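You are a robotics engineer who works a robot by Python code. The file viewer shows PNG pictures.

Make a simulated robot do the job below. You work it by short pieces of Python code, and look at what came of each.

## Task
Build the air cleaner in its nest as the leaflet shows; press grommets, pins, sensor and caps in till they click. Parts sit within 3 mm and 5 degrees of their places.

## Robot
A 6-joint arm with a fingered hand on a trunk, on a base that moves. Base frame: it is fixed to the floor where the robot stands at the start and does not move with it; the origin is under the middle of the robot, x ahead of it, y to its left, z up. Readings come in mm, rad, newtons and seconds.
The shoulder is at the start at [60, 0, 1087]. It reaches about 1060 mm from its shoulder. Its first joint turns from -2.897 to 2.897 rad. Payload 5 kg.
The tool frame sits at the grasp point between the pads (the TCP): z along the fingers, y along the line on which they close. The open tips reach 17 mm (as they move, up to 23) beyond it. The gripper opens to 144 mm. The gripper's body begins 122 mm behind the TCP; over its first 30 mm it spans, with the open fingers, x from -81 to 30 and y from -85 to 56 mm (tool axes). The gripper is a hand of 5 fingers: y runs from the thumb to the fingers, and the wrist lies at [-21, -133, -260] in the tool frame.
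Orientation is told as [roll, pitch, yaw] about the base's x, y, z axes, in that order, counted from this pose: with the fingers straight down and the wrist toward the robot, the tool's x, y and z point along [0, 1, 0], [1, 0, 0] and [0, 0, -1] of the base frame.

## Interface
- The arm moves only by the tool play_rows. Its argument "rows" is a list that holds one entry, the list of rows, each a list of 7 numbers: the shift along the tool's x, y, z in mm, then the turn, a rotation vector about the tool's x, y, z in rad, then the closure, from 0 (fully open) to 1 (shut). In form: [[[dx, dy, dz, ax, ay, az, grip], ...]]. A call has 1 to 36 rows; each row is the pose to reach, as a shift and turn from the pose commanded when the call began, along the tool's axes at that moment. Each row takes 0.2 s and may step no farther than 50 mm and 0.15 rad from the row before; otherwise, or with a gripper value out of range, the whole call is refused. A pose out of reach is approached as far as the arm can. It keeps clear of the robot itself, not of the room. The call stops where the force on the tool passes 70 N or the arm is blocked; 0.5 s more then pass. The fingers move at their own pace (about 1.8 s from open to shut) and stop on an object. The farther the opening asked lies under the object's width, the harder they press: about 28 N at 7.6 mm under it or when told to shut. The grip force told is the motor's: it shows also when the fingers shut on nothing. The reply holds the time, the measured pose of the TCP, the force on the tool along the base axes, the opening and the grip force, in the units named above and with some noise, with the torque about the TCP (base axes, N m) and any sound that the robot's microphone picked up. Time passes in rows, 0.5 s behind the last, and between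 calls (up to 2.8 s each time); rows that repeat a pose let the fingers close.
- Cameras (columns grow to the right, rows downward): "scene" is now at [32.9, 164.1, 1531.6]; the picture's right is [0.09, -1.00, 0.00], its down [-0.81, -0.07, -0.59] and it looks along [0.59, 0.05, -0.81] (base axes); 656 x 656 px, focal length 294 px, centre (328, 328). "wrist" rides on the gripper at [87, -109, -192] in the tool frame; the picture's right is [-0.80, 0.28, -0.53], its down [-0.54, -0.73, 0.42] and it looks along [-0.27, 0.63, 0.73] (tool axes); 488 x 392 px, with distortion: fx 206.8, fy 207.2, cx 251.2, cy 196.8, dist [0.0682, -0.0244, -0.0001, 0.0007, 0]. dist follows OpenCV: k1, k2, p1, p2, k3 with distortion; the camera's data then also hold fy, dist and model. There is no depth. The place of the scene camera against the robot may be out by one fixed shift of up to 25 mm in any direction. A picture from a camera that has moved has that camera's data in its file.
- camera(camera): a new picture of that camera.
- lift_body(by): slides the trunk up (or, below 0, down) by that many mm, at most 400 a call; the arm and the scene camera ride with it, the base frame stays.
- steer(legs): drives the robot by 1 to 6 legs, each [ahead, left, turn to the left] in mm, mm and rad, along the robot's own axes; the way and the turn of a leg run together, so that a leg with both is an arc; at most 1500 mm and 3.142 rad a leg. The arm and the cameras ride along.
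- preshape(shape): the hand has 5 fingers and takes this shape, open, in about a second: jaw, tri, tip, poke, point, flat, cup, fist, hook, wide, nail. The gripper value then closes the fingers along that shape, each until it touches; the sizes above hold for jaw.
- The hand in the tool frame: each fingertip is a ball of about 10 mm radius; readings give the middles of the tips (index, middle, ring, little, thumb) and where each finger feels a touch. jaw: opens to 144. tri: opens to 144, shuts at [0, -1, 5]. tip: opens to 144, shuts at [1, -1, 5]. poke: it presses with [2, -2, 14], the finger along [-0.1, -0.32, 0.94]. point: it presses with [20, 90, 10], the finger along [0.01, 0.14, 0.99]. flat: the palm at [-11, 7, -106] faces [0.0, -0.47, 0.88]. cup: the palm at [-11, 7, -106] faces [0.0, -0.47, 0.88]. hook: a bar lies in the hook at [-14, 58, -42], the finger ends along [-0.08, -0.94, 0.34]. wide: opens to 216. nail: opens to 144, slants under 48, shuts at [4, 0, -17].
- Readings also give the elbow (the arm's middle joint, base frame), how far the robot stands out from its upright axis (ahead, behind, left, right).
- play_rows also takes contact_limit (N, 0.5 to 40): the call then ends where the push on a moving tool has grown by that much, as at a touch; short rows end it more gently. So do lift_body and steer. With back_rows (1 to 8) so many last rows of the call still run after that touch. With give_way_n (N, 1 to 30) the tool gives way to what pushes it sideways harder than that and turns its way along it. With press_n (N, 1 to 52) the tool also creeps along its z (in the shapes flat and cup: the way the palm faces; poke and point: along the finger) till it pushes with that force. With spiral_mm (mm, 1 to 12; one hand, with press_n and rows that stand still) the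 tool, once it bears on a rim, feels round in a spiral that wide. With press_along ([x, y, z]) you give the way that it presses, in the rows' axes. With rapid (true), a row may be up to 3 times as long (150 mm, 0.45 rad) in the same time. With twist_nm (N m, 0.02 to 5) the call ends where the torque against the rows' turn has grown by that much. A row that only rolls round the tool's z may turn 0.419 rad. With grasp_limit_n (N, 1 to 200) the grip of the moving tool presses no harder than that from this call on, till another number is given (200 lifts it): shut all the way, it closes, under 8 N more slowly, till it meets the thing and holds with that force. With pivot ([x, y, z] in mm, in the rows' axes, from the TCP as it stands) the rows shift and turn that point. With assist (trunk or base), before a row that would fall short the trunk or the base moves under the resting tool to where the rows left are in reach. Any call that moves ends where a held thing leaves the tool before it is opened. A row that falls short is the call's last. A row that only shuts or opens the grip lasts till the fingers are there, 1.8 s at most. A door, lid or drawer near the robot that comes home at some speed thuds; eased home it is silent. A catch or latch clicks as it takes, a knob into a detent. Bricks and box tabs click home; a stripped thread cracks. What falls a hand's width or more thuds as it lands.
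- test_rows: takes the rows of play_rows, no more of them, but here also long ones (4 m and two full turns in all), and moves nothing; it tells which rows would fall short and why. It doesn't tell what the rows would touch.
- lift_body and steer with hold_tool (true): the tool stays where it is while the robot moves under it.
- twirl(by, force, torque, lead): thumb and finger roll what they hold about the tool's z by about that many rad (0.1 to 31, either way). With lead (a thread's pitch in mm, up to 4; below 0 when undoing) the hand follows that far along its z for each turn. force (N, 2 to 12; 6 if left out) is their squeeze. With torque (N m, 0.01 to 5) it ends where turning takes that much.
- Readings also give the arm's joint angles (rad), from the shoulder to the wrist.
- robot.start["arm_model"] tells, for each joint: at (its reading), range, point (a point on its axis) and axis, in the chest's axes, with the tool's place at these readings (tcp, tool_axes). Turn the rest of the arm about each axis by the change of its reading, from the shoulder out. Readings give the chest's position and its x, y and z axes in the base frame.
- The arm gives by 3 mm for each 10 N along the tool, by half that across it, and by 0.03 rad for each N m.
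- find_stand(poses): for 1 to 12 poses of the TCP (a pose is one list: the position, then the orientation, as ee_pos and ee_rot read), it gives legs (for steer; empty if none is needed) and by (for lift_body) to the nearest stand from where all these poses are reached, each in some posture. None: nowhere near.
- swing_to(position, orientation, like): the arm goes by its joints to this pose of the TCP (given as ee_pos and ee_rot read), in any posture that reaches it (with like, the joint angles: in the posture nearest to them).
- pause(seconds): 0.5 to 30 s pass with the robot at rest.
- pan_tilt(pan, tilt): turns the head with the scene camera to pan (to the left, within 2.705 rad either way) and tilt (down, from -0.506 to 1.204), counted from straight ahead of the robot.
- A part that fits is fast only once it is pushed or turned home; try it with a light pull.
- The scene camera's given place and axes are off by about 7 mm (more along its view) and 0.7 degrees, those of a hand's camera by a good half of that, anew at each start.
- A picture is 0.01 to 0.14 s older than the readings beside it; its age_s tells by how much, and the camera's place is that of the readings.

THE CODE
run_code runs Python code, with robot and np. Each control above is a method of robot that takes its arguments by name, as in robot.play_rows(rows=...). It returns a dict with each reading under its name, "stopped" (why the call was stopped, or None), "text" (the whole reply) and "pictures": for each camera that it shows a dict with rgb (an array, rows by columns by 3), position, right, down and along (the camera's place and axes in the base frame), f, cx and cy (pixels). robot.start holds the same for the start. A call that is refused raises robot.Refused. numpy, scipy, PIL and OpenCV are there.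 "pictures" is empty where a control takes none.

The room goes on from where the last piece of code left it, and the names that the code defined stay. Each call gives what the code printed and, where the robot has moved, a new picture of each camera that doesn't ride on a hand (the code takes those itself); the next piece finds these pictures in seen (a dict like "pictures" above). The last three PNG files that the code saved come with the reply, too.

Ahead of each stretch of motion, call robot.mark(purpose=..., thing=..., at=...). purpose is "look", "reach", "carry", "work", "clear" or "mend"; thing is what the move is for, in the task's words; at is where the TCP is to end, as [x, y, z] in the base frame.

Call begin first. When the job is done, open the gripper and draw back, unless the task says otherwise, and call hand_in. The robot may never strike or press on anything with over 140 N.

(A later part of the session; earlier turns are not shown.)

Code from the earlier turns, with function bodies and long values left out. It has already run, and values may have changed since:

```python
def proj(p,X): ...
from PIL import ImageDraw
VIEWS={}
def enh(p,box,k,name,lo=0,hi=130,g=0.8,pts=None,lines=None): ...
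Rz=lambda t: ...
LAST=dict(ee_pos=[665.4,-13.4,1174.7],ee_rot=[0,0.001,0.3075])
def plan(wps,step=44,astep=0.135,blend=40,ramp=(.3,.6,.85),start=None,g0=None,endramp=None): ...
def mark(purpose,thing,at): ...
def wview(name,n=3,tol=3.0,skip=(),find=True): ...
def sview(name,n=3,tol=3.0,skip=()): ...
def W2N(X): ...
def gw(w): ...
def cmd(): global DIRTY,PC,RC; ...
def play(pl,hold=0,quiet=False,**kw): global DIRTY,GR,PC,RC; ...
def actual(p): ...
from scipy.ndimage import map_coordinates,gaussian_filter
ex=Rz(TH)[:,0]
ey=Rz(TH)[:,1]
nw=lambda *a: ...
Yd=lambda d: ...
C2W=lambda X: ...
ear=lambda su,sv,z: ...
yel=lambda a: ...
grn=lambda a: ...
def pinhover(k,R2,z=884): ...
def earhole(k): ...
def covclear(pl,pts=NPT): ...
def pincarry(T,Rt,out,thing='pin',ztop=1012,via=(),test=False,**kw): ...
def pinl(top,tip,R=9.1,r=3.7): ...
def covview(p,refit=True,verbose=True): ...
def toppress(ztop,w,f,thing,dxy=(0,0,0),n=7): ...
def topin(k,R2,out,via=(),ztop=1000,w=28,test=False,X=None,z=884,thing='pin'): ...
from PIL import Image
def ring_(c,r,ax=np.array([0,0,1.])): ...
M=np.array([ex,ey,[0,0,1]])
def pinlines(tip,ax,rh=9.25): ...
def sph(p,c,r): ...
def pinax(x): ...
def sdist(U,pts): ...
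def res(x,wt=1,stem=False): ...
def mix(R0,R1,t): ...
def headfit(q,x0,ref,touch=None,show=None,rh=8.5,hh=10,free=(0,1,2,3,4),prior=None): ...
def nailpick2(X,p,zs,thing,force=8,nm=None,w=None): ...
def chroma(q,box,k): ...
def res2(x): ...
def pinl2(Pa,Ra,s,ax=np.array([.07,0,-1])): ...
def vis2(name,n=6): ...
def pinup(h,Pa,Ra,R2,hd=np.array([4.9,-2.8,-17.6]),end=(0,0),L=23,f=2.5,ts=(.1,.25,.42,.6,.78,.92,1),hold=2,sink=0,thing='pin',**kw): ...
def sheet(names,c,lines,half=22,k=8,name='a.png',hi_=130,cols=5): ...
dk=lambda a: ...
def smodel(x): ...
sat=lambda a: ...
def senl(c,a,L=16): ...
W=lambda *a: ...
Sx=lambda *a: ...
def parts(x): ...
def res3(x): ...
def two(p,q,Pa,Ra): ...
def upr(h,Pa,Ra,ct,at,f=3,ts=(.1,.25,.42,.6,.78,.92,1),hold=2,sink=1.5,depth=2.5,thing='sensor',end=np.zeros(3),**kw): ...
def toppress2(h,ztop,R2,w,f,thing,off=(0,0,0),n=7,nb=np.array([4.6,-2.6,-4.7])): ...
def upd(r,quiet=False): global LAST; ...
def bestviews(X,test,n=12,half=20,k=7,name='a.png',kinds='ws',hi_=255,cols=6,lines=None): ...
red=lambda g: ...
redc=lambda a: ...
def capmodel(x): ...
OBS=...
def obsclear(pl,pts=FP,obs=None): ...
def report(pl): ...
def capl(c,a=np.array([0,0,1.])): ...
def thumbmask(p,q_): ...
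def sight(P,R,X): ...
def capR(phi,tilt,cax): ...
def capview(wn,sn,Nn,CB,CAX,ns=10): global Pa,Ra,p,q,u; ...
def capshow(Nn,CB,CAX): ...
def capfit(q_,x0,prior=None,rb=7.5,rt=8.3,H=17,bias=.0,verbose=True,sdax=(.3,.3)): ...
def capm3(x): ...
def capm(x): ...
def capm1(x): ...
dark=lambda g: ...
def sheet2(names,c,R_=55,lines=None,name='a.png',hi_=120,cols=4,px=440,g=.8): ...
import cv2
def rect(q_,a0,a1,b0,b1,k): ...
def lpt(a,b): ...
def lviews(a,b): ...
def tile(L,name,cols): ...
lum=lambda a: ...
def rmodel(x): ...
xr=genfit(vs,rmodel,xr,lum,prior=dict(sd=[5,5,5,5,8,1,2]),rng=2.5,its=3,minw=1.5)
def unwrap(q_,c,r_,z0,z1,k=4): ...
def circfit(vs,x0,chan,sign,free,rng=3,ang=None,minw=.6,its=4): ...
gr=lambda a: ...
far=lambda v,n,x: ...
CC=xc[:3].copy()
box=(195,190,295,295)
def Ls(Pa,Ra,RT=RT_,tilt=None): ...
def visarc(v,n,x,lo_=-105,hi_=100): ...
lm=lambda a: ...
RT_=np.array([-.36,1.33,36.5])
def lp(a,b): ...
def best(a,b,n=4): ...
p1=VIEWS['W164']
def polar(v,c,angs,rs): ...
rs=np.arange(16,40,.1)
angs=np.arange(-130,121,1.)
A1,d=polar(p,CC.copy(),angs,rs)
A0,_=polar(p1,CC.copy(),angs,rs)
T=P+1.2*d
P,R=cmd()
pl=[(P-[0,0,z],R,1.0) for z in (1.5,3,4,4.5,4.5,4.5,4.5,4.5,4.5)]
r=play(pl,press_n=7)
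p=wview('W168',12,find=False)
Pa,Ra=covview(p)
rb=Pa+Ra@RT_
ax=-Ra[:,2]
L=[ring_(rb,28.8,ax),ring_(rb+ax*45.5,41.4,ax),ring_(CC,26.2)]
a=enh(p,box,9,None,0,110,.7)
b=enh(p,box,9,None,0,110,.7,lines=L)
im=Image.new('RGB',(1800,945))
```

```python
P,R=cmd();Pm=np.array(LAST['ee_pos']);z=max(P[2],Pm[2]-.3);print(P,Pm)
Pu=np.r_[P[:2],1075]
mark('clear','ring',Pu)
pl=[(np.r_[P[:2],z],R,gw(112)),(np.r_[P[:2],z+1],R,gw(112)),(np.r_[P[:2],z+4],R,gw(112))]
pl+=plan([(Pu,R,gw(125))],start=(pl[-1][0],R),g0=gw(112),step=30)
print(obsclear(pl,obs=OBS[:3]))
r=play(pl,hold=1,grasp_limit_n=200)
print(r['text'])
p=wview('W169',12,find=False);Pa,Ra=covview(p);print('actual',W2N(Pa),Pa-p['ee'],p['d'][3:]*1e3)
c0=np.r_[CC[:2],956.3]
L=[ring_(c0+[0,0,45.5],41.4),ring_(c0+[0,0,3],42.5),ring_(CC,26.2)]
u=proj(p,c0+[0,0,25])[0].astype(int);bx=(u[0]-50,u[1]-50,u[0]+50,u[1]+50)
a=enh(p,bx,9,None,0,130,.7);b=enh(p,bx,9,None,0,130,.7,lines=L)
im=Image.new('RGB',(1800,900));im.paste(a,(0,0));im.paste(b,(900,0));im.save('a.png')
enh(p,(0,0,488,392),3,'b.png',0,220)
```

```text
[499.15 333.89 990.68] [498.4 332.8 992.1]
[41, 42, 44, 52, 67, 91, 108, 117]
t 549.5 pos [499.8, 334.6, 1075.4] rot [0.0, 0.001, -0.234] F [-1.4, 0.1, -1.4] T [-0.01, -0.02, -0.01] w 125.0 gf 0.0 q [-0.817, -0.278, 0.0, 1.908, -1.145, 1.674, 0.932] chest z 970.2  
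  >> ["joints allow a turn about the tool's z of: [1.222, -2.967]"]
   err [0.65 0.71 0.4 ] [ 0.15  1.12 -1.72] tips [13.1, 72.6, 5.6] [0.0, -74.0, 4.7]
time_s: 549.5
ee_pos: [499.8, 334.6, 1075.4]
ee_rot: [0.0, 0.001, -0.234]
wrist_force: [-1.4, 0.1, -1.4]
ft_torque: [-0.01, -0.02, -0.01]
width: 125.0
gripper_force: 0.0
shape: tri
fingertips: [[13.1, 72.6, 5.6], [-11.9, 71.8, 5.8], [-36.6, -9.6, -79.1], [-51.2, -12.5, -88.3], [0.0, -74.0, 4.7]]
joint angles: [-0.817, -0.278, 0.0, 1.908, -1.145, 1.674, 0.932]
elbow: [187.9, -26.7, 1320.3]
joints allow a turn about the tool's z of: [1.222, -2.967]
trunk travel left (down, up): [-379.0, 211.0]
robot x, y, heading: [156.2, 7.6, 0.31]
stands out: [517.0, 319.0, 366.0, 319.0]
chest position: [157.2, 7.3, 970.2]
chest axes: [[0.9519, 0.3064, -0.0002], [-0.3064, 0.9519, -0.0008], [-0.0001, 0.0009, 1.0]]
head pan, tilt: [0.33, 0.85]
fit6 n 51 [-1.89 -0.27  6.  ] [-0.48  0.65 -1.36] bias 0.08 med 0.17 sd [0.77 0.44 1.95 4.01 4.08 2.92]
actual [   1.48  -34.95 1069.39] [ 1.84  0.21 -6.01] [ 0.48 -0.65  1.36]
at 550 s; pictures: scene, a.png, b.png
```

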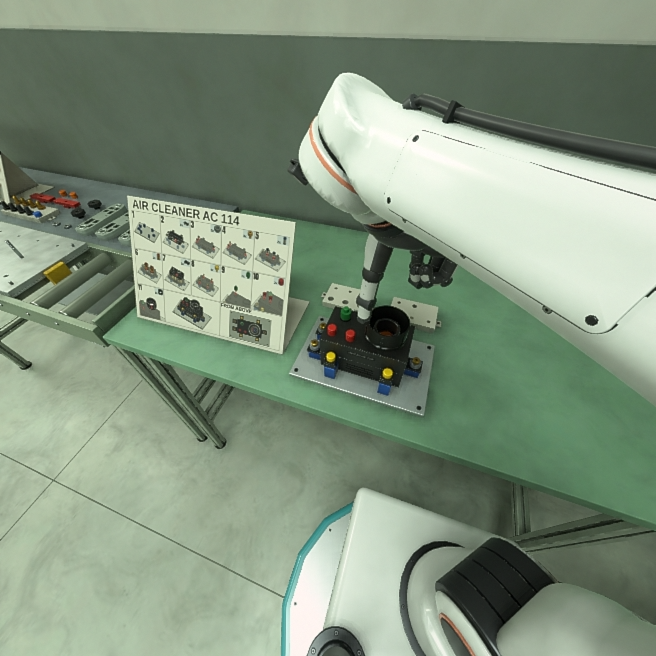

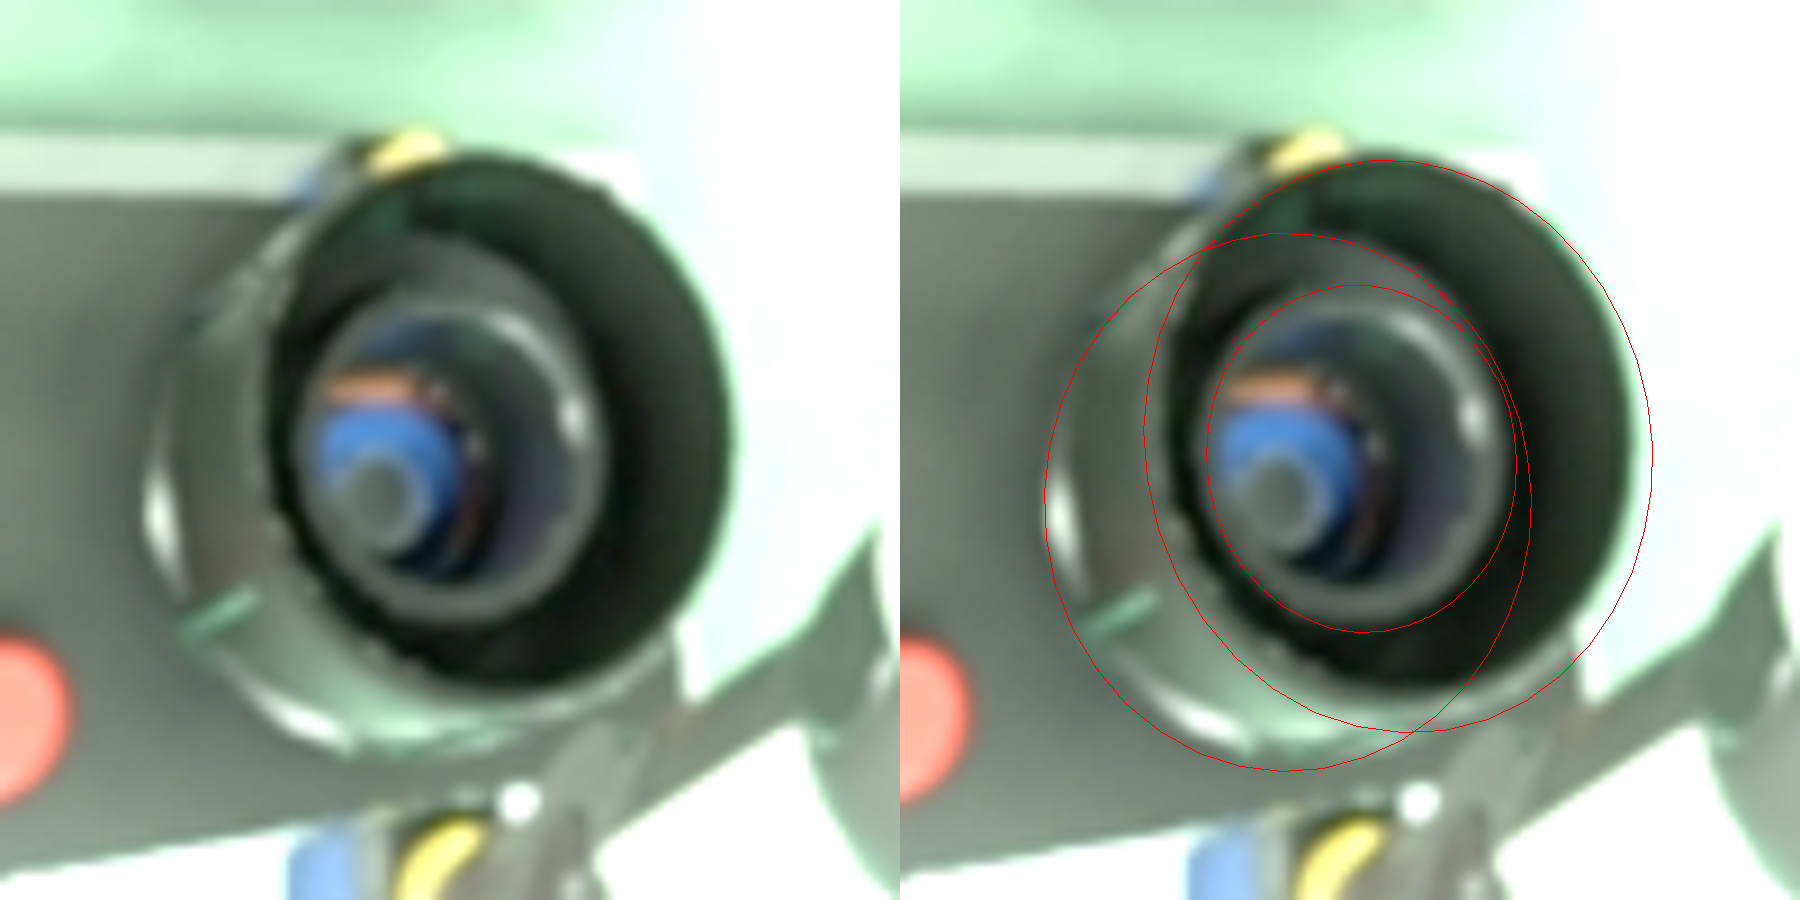

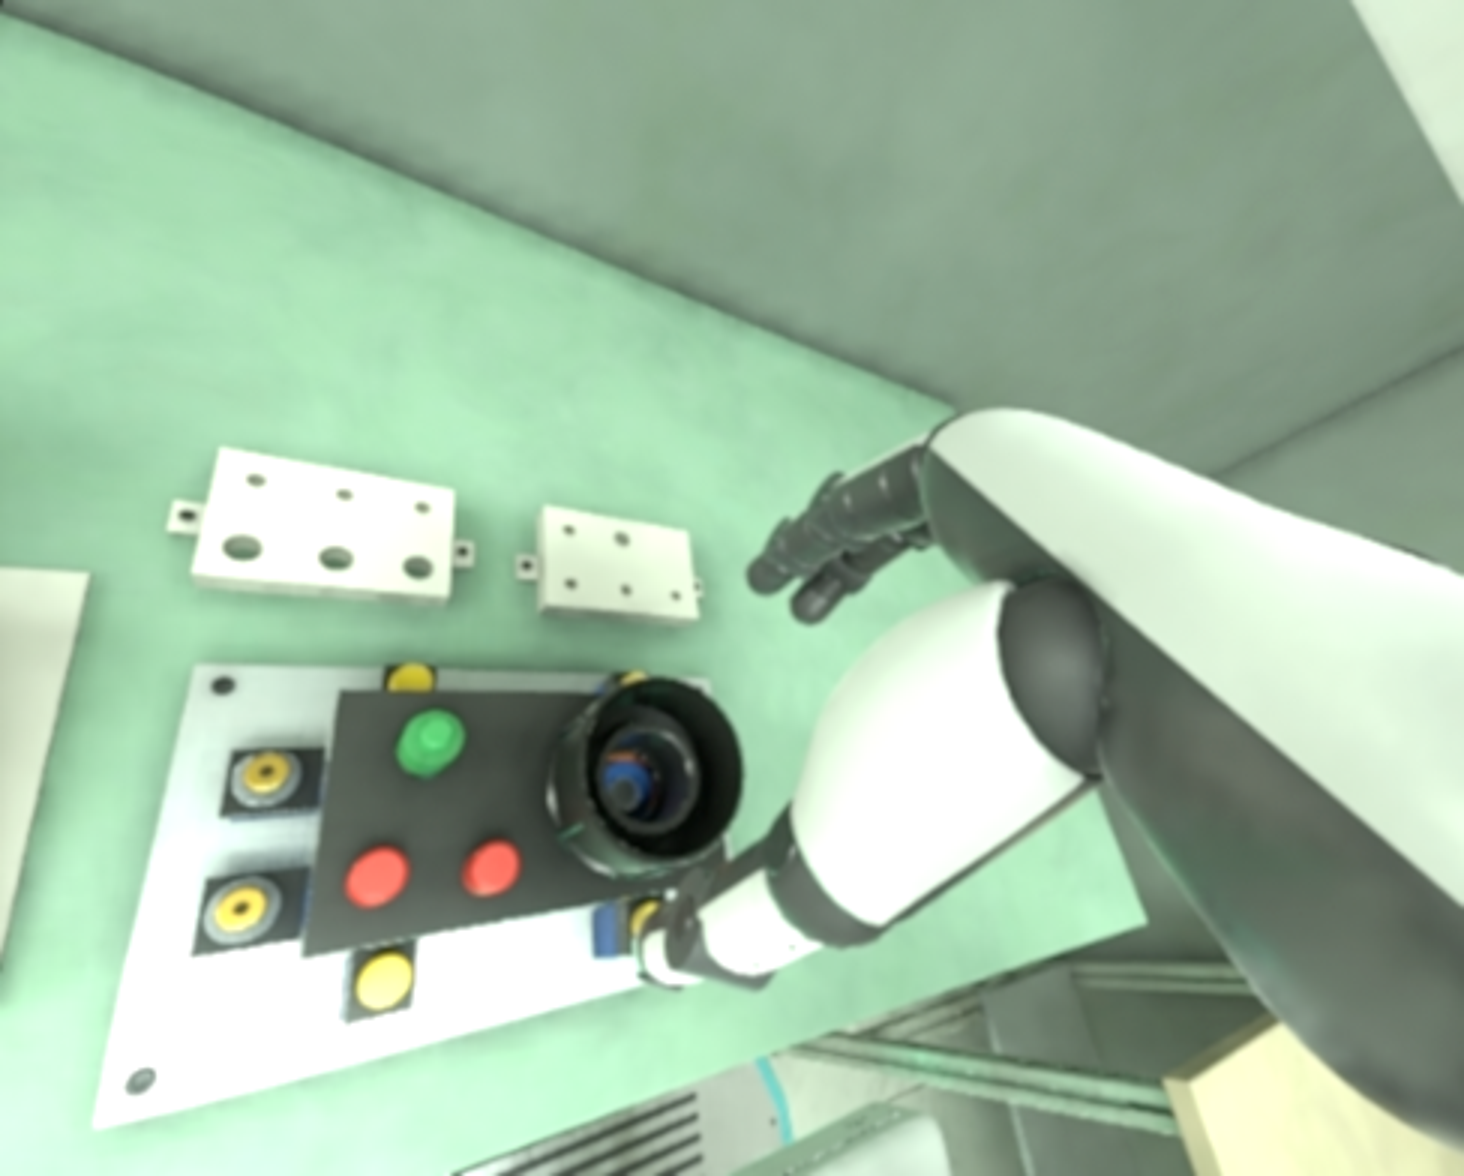

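```python
q=vis2('W170',12);Pb,Rb=actual(q);print(W2N(Pb))
xc=circfit([q],np.r_[CC,26.0],lm,-1,(0,1,3),rng=2,minw=.2)
c0=np.r_[CC[:2],956.3]
xt=circfit([q],np.r_[c0+[0,0,45.5],41.2],lm,1,(0,1,3),rng=2.5,ang=lambda v,n,x:visarc(v,n,x,-55,80),minw=1.5)
xi=circfit([q],np.r_[c0+[0,0,45.5],38.5],lm,1,(0,1,3),rng=2.5,ang=lambda v,n,x:not visarc(v,n,x,-70,110),minw=.4)
L=[ring_(c0+[0,0,45.5],41.4),ring_(c0+[0,0,3],42.5),ring_(CC,26.2)]
a=enh(q,bx,9,None,0,200,.7,lines=[ring_(xc[:3],xc[3]),ring_(xt[:3],xt[3]),ring_(xi[:3],xi[3])]);b=enh(q,bx,9,None,0,200,.7,lines=L)
im=Image.new('RGB',(1800,900));im.paste(a,(0,0));im.paste(b,(900,0));im.save('a.png')
```

```text
W170 ['NFL', 'NNL', 'H1R', 'H2R'] d [ 0.6   0.39 -1.46] [1.85 0.91 1.12] rms 0.69 bad ['H2R'] actual-cmd [ 1.25  1.11 -1.06]
[   0.35  -34.42 1073.94]
circ [ -0.36 -34.96 984.31] r 25.23 n 72 med 0.27
circ [   2.33  -35.75 1001.8 ] r 40.84 n 27 med 0.09
circ [   1.14  -36.87 1001.8 ] r 39.30 n 36 med 0.29
at 550 s; pictures: a.png
```

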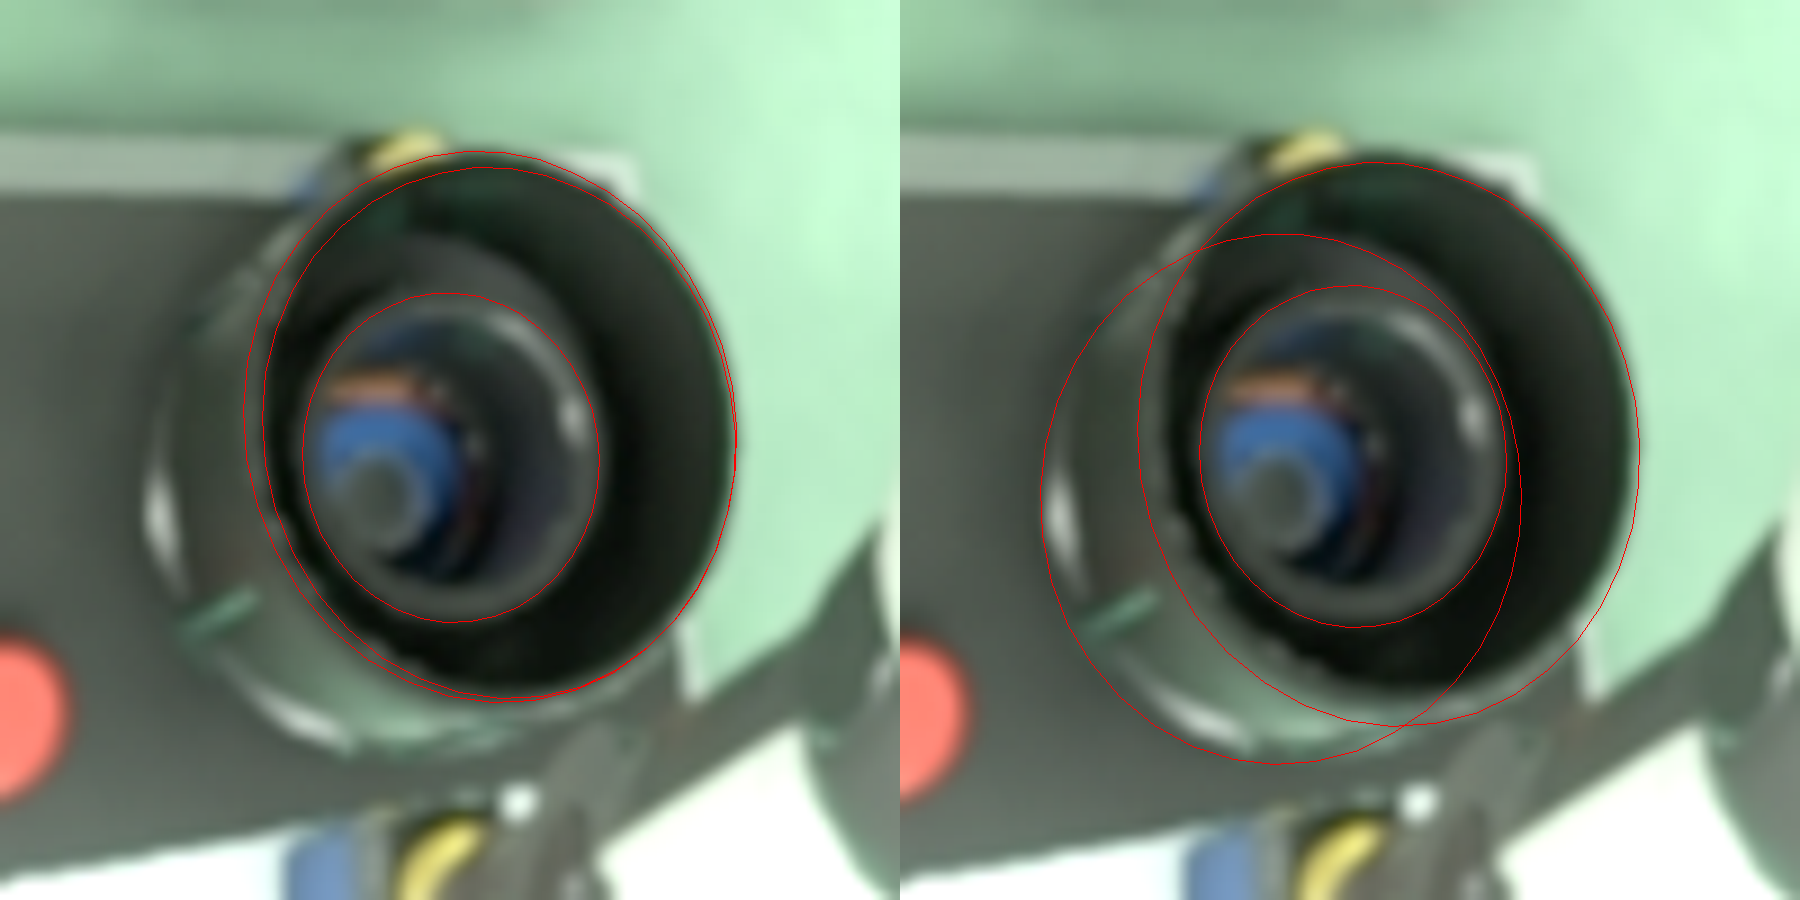

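```python
s0=sview('S39',10)
P,R=cmd();Pe=nw(51,-168,1085)
mark('clear','ring',Pe)
pl=plan([(Pe,R,gw(140))],start=cmd(),step=40)
if report(pl):
    r=play(pl,hold=2)
    q2=vis2('W171',14);print(W2N(q2['position']))
    u=proj(q2,c0+[0,0,25])[0].astype(int);bx2=(u[0]-60,u[1]-60,u[0]+60,u[1]+60)
    a=enh(q2,bx2,7.5,None,0,160,.7);b=enh(q2,bx2,7.5,None,0,160,.7,lines=L)
    im=Image.new('RGB',(1800,900));im.paste(a,(0,0));im.paste(b,(900,0));im.save('a.png')
    enh(q2,(0,0,488,392),3,'b.png',0,220)
```

```text
S39 ['NFL', 'NFR', 'NNL', 'NNR', 'H1L', 'H2R']
n 7 maxerr 0.0 q end [-0.4  -0.38  0.    1.97 -0.96  1.41  0.65] min|q5| 1.41 max q3 1.97 min q3 1.92 maxstep 0.09
every row is in reach leaf [554. 364. 200.] wall (np.float64(125.64991482115968), np.int64(6), np.int64(2)) obs [95, 97, 101, 111, 121, 130, 135] cover [93.4, 107.7, 121.1, 130.6, 136.0]
[[2, -44, 1076], [9, -62, 1077], [19, -87, 1079], [31, -116, 1081], [41, -141, 1083], [48, -159, 1084], [51, -168, 1085]]
t 551.4 pos [588.0, 221.8, 1086.2] rot [0.002, 0.005, -0.231] F [0.0, 0.3, 0.0] T [-0.02, -0.02, 0.03] w 136.6 gf 0.1 q [-0.398, -0.384, 0.0, 1.969, -0.951, 1.415, 0.648] chest z 970.2  
  >> ['mean force: [0.34, -0.38, 0.19]', "joints allow a turn about the tool's z of: [1.571, -2.618]"]
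   err [0.72 0.22 1.2 ] [3.01 4.56 1.28] tips [11.9, 78.1, 6.1] [-0.2, -80.1, 3.4]
W171 ['NFR', 'NNR', 'H1R', 'H2R'] d [ 0.4   0.34 -0.65] [0.57 0.17 1.47] rms 0.10 bad [] actual-cmd [1.12 0.55 0.55]
[   0.37  -38.39 1277.26]
at 551 s; pictures: scene, a.png, b.png
```

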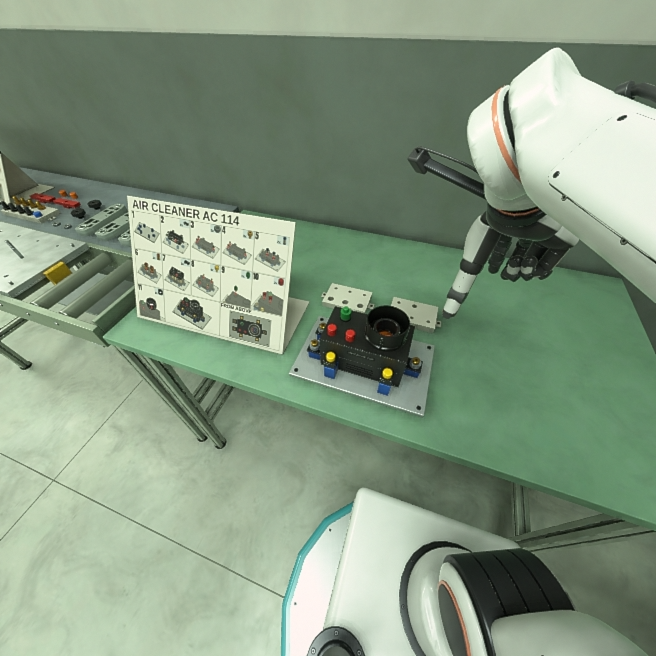

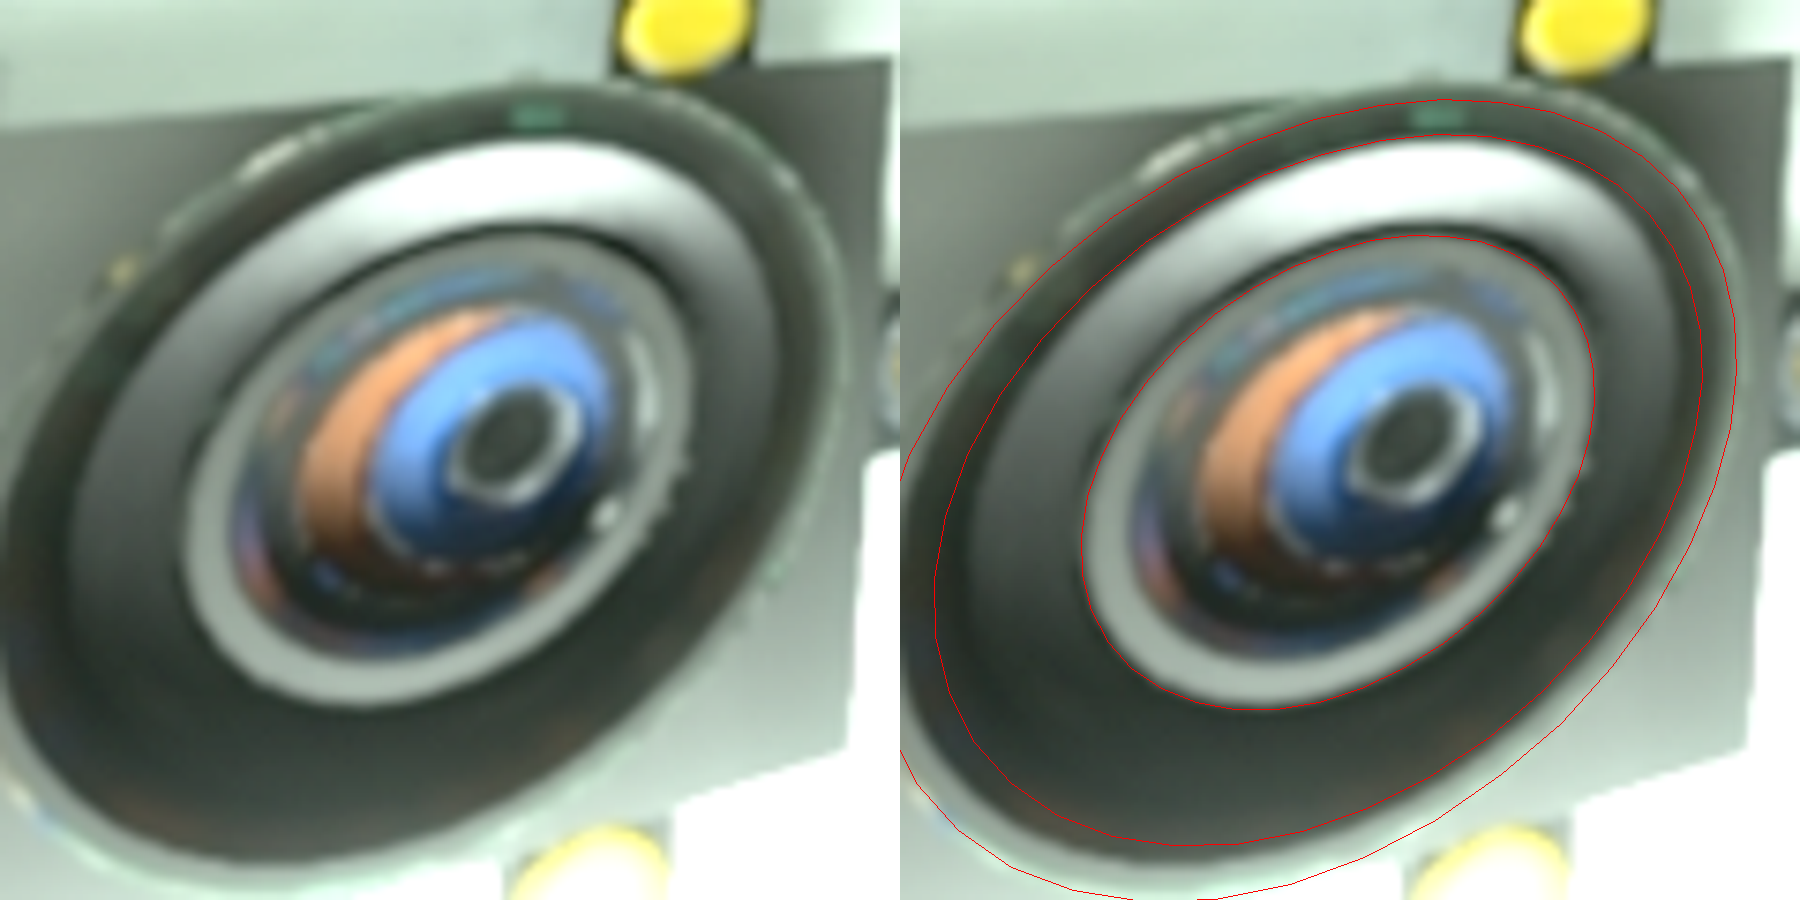

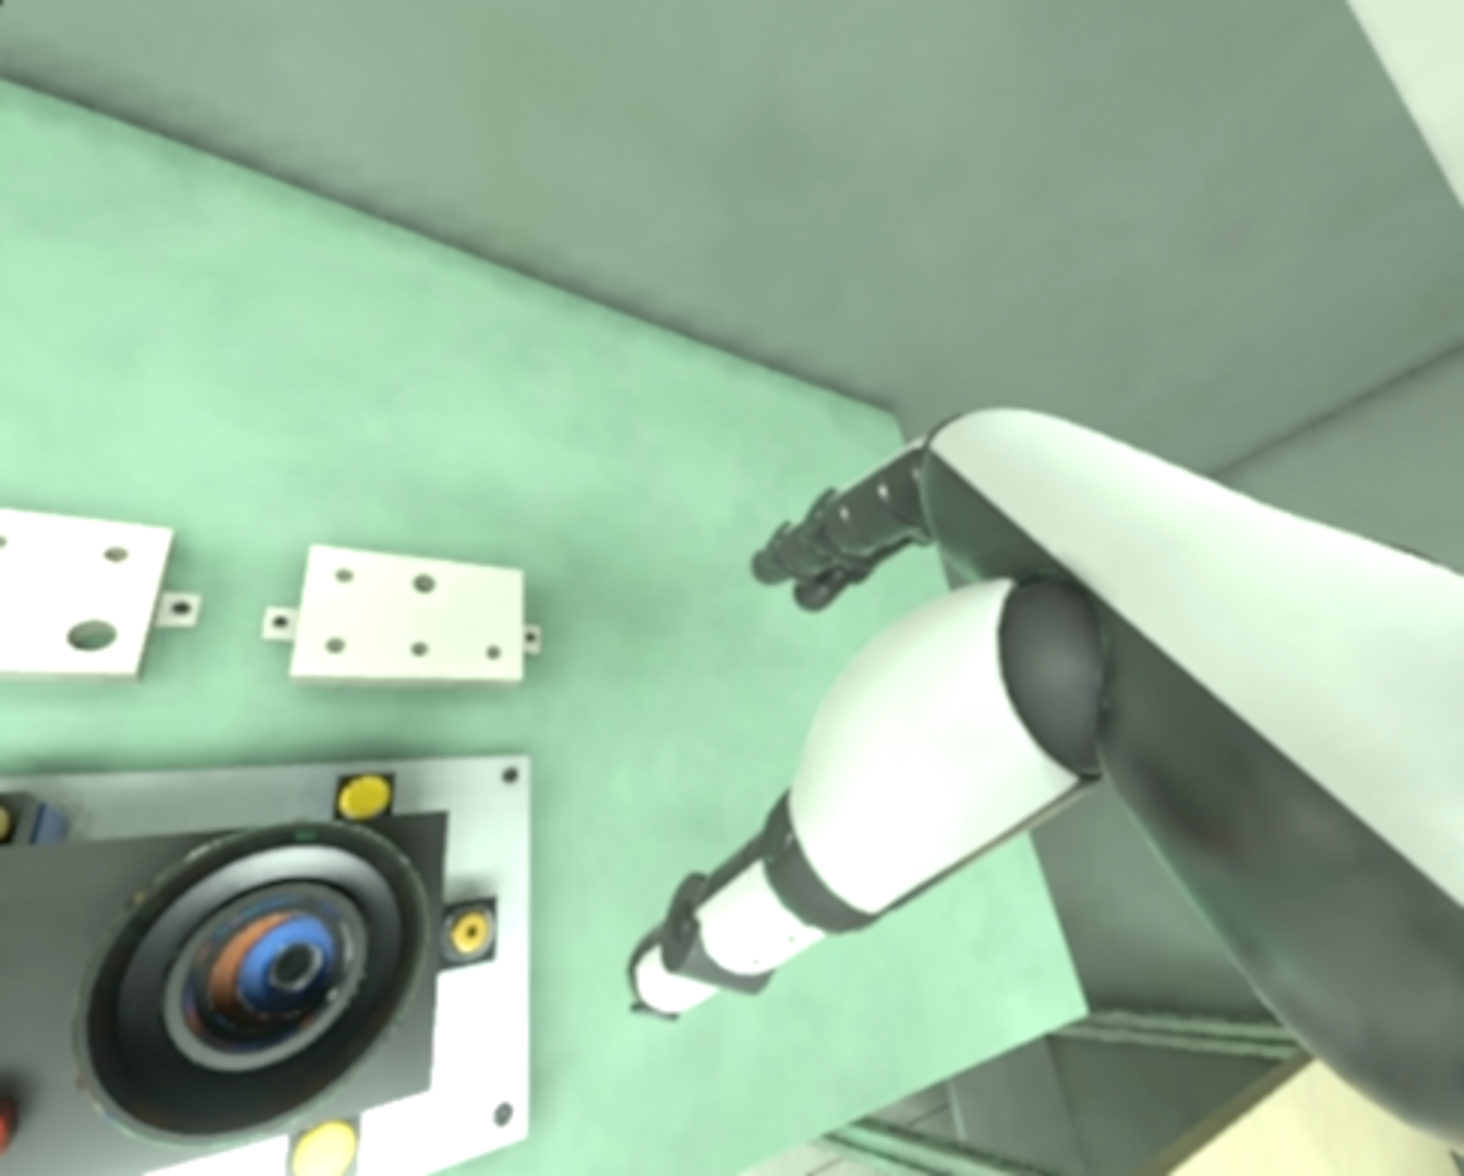

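```python
def top(v,z,c,half=56,k=8):
    s=np.arange(-half,half,1/k);Y,X=np.meshgrid(-s,-s)
    Pw=np.r_[c[:2],z]+X[...,None]*ex+Y[...,None]*ey
    U=proj(v,Pw.reshape(-1,3)).reshape(*X.shape,2).astype(np.float32)
    a=cv2.remap(v['rgb'],U[...,0],U[...,1],cv2.INTER_CUBIC)
    return Image.fromarray((255*np.clip(a/170.,0,1)**.7).astype(np.uint8))
xc2=circfit([q2],np.r_[CC,26.0],lm,-1,(0,1,3),rng=2,minw=.2)
xi2=circfit([q2],np.r_[c0+[1,0,45.5],39.5],lm,1,(0,1,3),rng=3,minw=.4)
xf2=circfit([q2],np.r_[c0+[1,0,8],39],lm,-1,(0,1,3),rng=3,minw=.3,ang=lambda v,n,x:n@ex>-.3)
xb2=circfit([q2],np.r_[c0+[1,0,8],29.5],lm,1,(0,1,3),rng=2,minw=.3,ang=lambda v,n,x:n@ex>.1)
a=top(q2,1001.8,CC);b=a.copy();dr=ImageDraw.Draw(b)
for r_ in (39.4,41.4): dr.ellipse([448-8*r_,448-8*r_,448+8*r_,448+8*r_],outline='red')
im=Image.new('RGB',(1792,896));im.paste(a,(0,0));im.paste(b,(896,0));im.save('a.png')
# joint fit of inner top edge
for lim in (None,):
    an=lambda v,n,x: True if v is q2 else (not visarc(v,n,x,-70,110))
    xj=circfit([q,q2],xi2,lm,1,(0,1,2,3),rng=2.5,minw=.4,ang=an)
    xjc=circfit([q,q2],xc2,lm,-1,(0,1,2,3),rng=2,minw=.2)
s=sview('S40',14)
u=proj(s,c0)[0].astype(int);bs=(u[0]-90,u[1]-50,u[0]+50,u[1]+90)
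a=enh(s,bs,6.4,None,0,200,.7);b=enh(s,bs,6.4,None,0,200,.7,lines=L)
im=Image.new('RGB',(1792,896));im.paste(a,(0,0));im.paste(b,(896,0));im.save('b.png')
```

```text
circ [  0.13 -35.46 984.31] r 25.73 n 72 med 0.09
circ [   1.81  -35.55 1001.8 ] r 40.26 n 72 med 0.22
circ [  1.92 -35.01 964.3 ] r 38.52 n 41 med 0.06
circ [ -2.1 -35.6 964.3] r 32.44 n 29 med 0.17
circ [   1.77  -35.61 1005.88] r 39.66 n 108 med 0.21
circ [  0.15 -35.43 983.54] r 25.77 n 144 med 0.14
S40 ['NFL', 'NFR', 'NNL', 'NNR', 'H1L', 'H1R', 'H2R']
at 551 s; pictures: a.png, b.png
```

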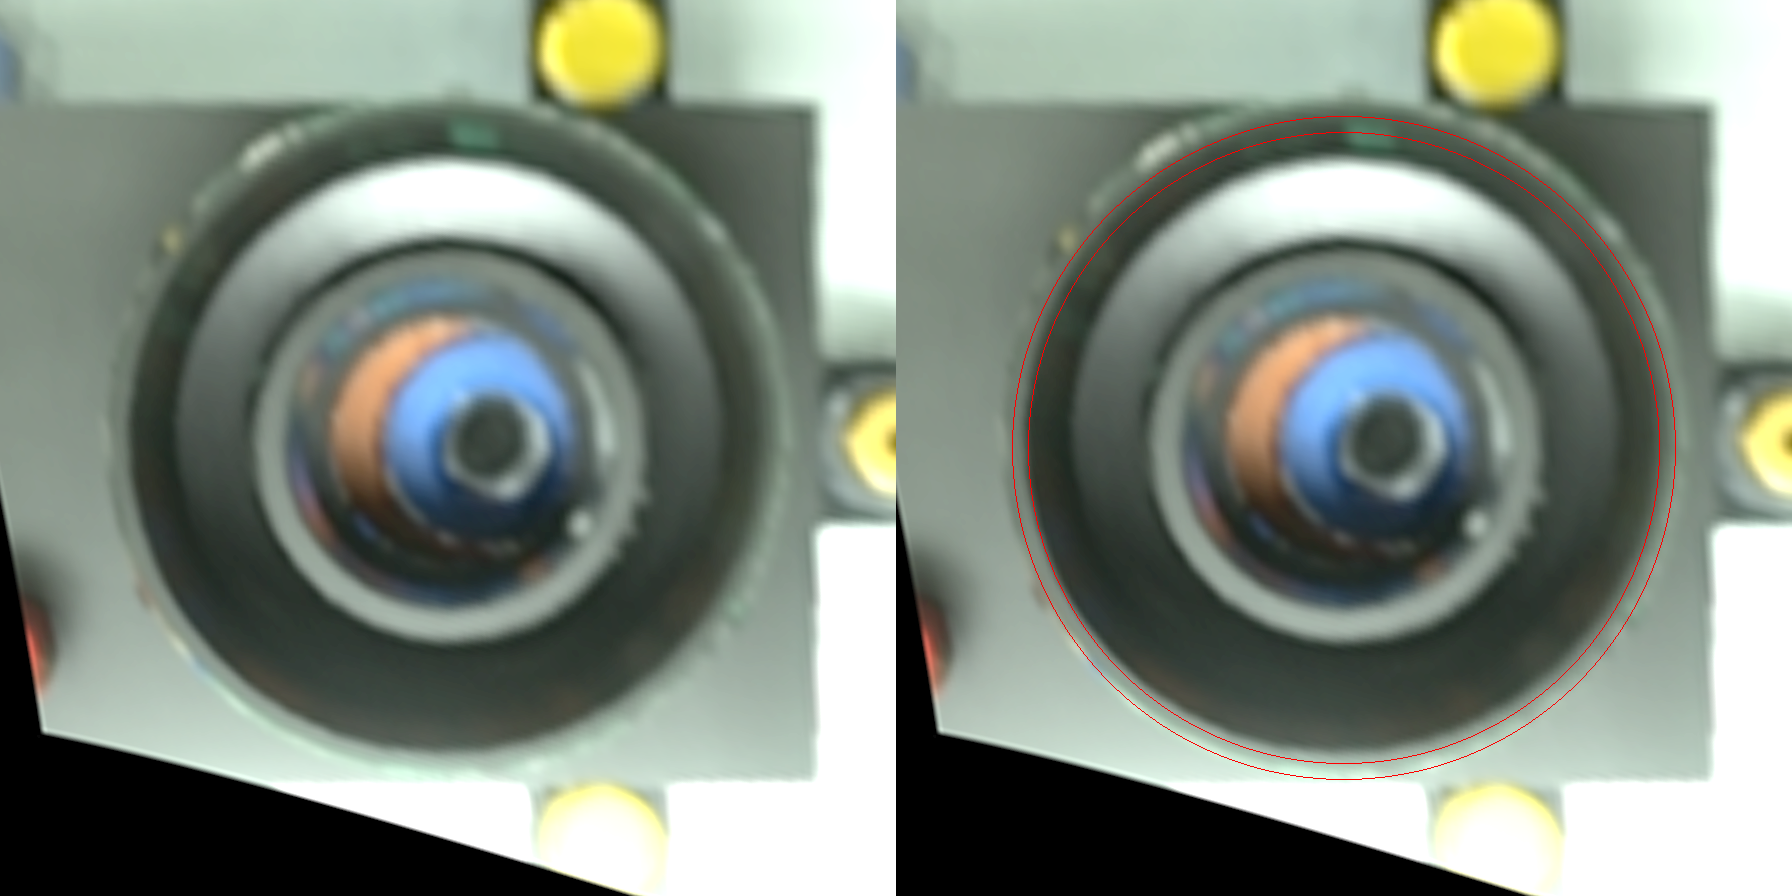

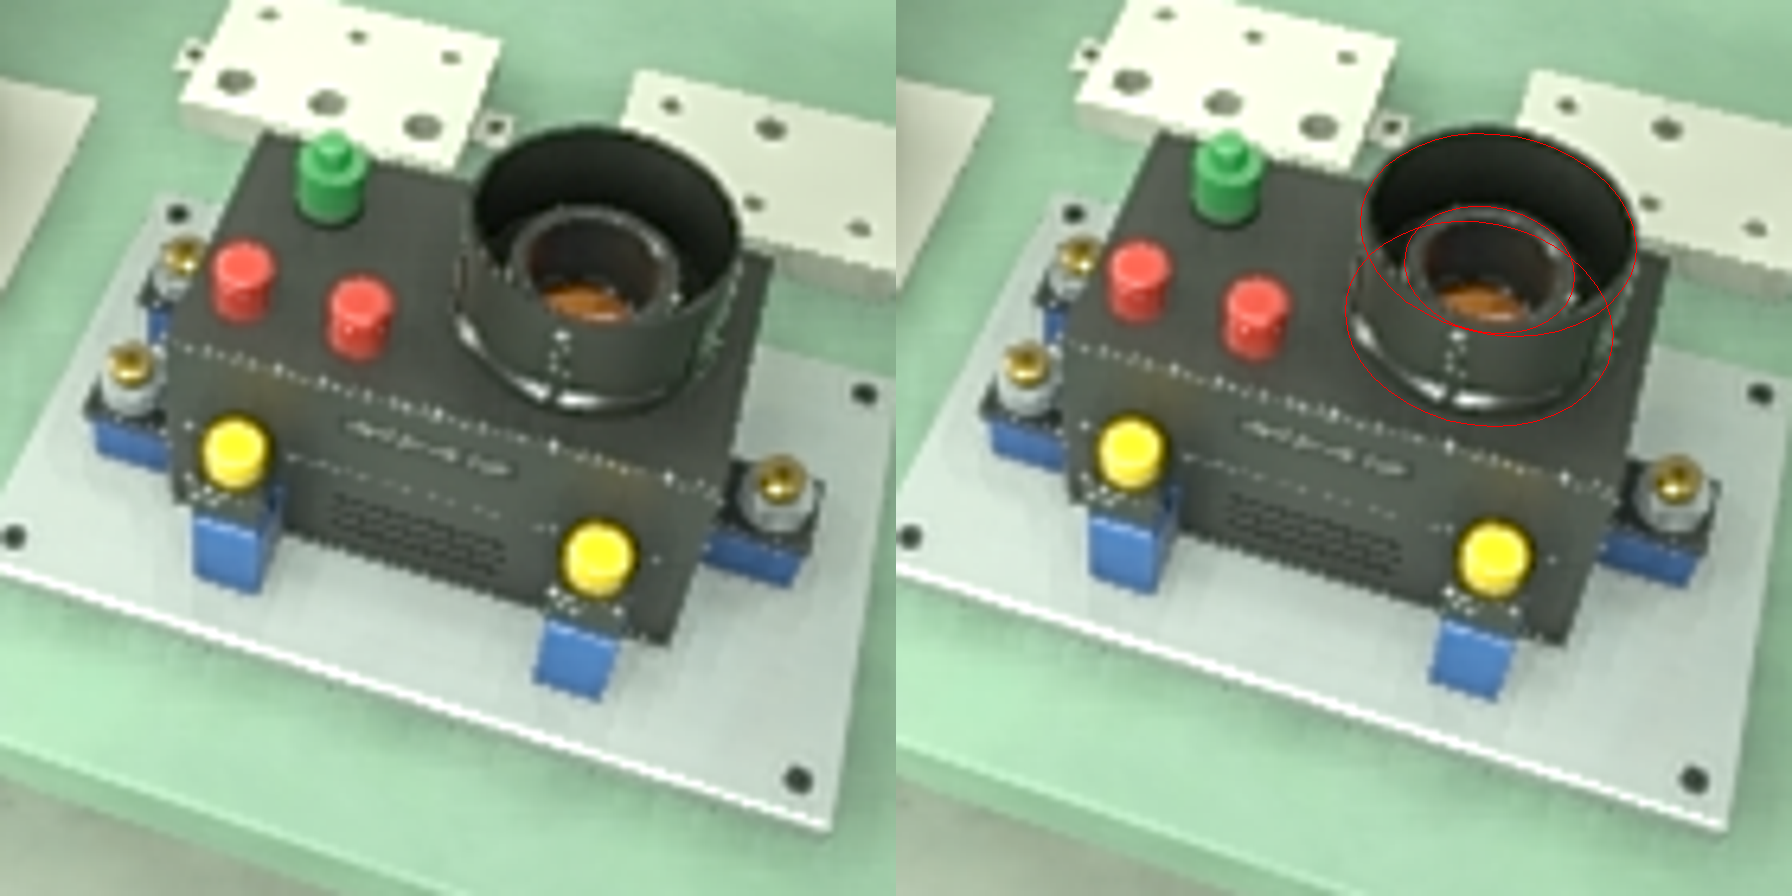

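```python
cb=np.array([xr[0],xr[1],875.])
cand=[]
for k_,v in VIEWS.items():
    X=cb-v['position']
    if X@v['along']<50: continue
    u=proj(v,cb)[0];h,w=v['rgb'].shape[:2]
    if 20<u[0]<w-20 and 20<u[1]<h-20:
        cand.append((k_,round(float(np.linalg.norm(X))),u.round().tolist(),round(float(np.degrees(np.arccos(-X[2]/np.linalg.norm(X)))))))
print([c for c in cand if c[1]<480 or c[0][0]=='S'])
```

```text
[('S0', 1084, [291.0, 241.0], 52), ('S1', 1011, [426.0, 301.0], 49), ('S2', 920, [438.0, 264.0], 56), ('S3', 921, [439.0, 264.0], 56), ('W11', 428, [366.0, 291.0], 59), ('W12', 422, [379.0, 289.0], 62), ('W13', 420, [378.0, 291.0], 63), ('W14', 420, [377.0, 291.0], 63), ('W15', 419, [377.0, 291.0], 62), ('W16', 423, [374.0, 292.0], 62), ('W17', 431, [363.0, 293.0], 58), ('S4', 920, [439.0, 264.0], 56), ('W18', 436, [392.0, 293.0], 64), ('W19', 431, [387.0, 285.0], 63), ('W20', 406, [392.0, 289.0], 64), ('W21', 405, [393.0, 289.0], 64), ('W22', 415, [379.0, 289.0], 61), ('S6', 947, [439.0, 258.0], 57), ('S7', 946, [439.0, 258.0], 57), ('S8', 946, [439.0, 258.0], 57), ('W35', 450, [418.0, 346.0], 65), ('W36', 445, [430.0, 347.0], 67), ('S9', 945, [439.0, 258.0], 57), ('W49', 433, [396.0, 316.0], 63), ('W50', 423, [411.0, 319.0], 65), ('W65', 389, [390.0, 364.0], 60), ('W66', 379, [407.0, 366.0], 62), ('W70', 370, [372.0, 328.0], 58), ('S10', 946, [439.0, 258.0], 57), ('W74', 418, [148.0, 140.0], 40), ('S11', 901, [412.0, 263.0], 55), ('W75', 277, [28.0, 250.0], 18), ('S12', 902, [412.0, 263.0], 55), ('W83', 448, [184.0, 93.0], 53), ('S13', 901, [412.0, 263.0], 55), ('W84', 433, [190.0, 76.0], 57), ('S14', 901, [412.0, 263.0], 55), ('W88', 471, [458.0, 303.0], 60), ('S15', 1128, [553.0, 348.0], 50), ('S16', 1041, [417.0, 313.0], 46), ('S17', 1044, [417.0, 313.0],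 46), ('S18', 1043, [417.0, 313.0], 46), ('W99', 364, [197.0, 136.0], 47), ('S19', 931, [430.0, 273.0], 54), ('W100', 335, [205.0, 117.0], 52), ('W101', 321, [209.0, 105.0], 55), ('W109', 317, [177.0, 113.0], 50), ('S20', 932, [430.0, 273.0], 54), ('W119', 342, [341.0, 256.0], 53), ('W120', 331, [355.0, 253.0], 56), ('S21', 931, [430.0, 273.0], 54), ('W127', 375, [324.0, 288.0], 47), ('S22', 931, [430.0, 273.0], 54), ('S23', 931, [430.0, 273.0], 54), ('W131', 379, [356.0, 247.0], 57), ('W132', 368, [369.0, 244.0], 60), ('S24', 932, [430.0, 273.0], 54), ('W136', 348, [321.0, 232.0], 54), ('W137', 335, [330.0, 226.0], 57), ('S25', 932, [430.0, 273.0], 54), ('S26', 932, [430.0, 273.0], 54), ('S27', 932, [430.0, 273.0], 54), ('S28', 932, [430.0, 273.0], 54), ('S29', 933, [430.0, 273.0], 54), ('S30', 935, [430.0, 273.0], 54), ('S31', 932, [430.0, 273.0], 54), ('S32', 932, [430.0, 273.0], 54), ('S33', 932, [430.0, 273.0], 54), ('S34', 932, [430.0, 273.0], 54), ('S35', 932, [430.0, 273.0], 54), ('S36', 932, [430.0, 273.0], 54), ('W154', 466, [243.0, 58.0], 67), ('S37', 932, [430.0, 273.0], 54), ('W155', 459, [248.0, 46.0], 69), ('S38', 932, [430.0, 273.0], 54), ('W161', 291, [224.0, 255.0], 29), ('W162', 248, [243.0, 242.0], 35), ('S39', 932, [430.0, 273.0], 54), ('S40', 932, [430.0, 273.0], 54)]
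at 551 s; pictures: none, as the robot has not moved
```

```python
cb0=np.array([xr[0],xr[1],851.5])
def RL(c,h=45.5): return [ring_(c+[0,0,h],41.4),ring_(c+[0,0,h],39.5),ring_(c,41.4)]
def tile(n,c,h=45.5,lines=True,size=440,mm=56,hi_=200):
    v=VIEWS[n];cc=c+[0,0,22];u=proj(v,cc)[0];hf=int(np.abs(proj(v,np.r_[ring_(c,mm*.85),ring_(c+[0,0,h],mm*.85)])-u).max())+2
    im=enh(v,(int(u[0])-hf,int(u[1])-hf,int(u[0])+hf,int(u[1])+hf),size/(2*hf),None,0,hi_,.7,lines=RL(c,h) if lines else None);ImageDraw.Draw(im).text((4,4),n,fill='red');return im
names=['W161','W162','W109','W101','W100','W137','W120','W127']
cn=nw(1.8,-35.4,956.3)
ims=[tile(n,cb0) for n in names]+[tile(n,cn) for n in ('W168','W170','W171','S40')]
im=Image.new('RGB',(1760,1320));[im.paste(x_,(440*(i%4),440*(i//4))) for i,x_ in enumerate(ims)];im.save('a.png')
```

```text
PIL/Image.py:3578: DecompressionBombWarning: Image size (124411716 pixels) exceeds limit of 89478485 pixels, could be decompression bomb DOS attack.
  warnings.warn(
at 551 s; pictures: a.png
```

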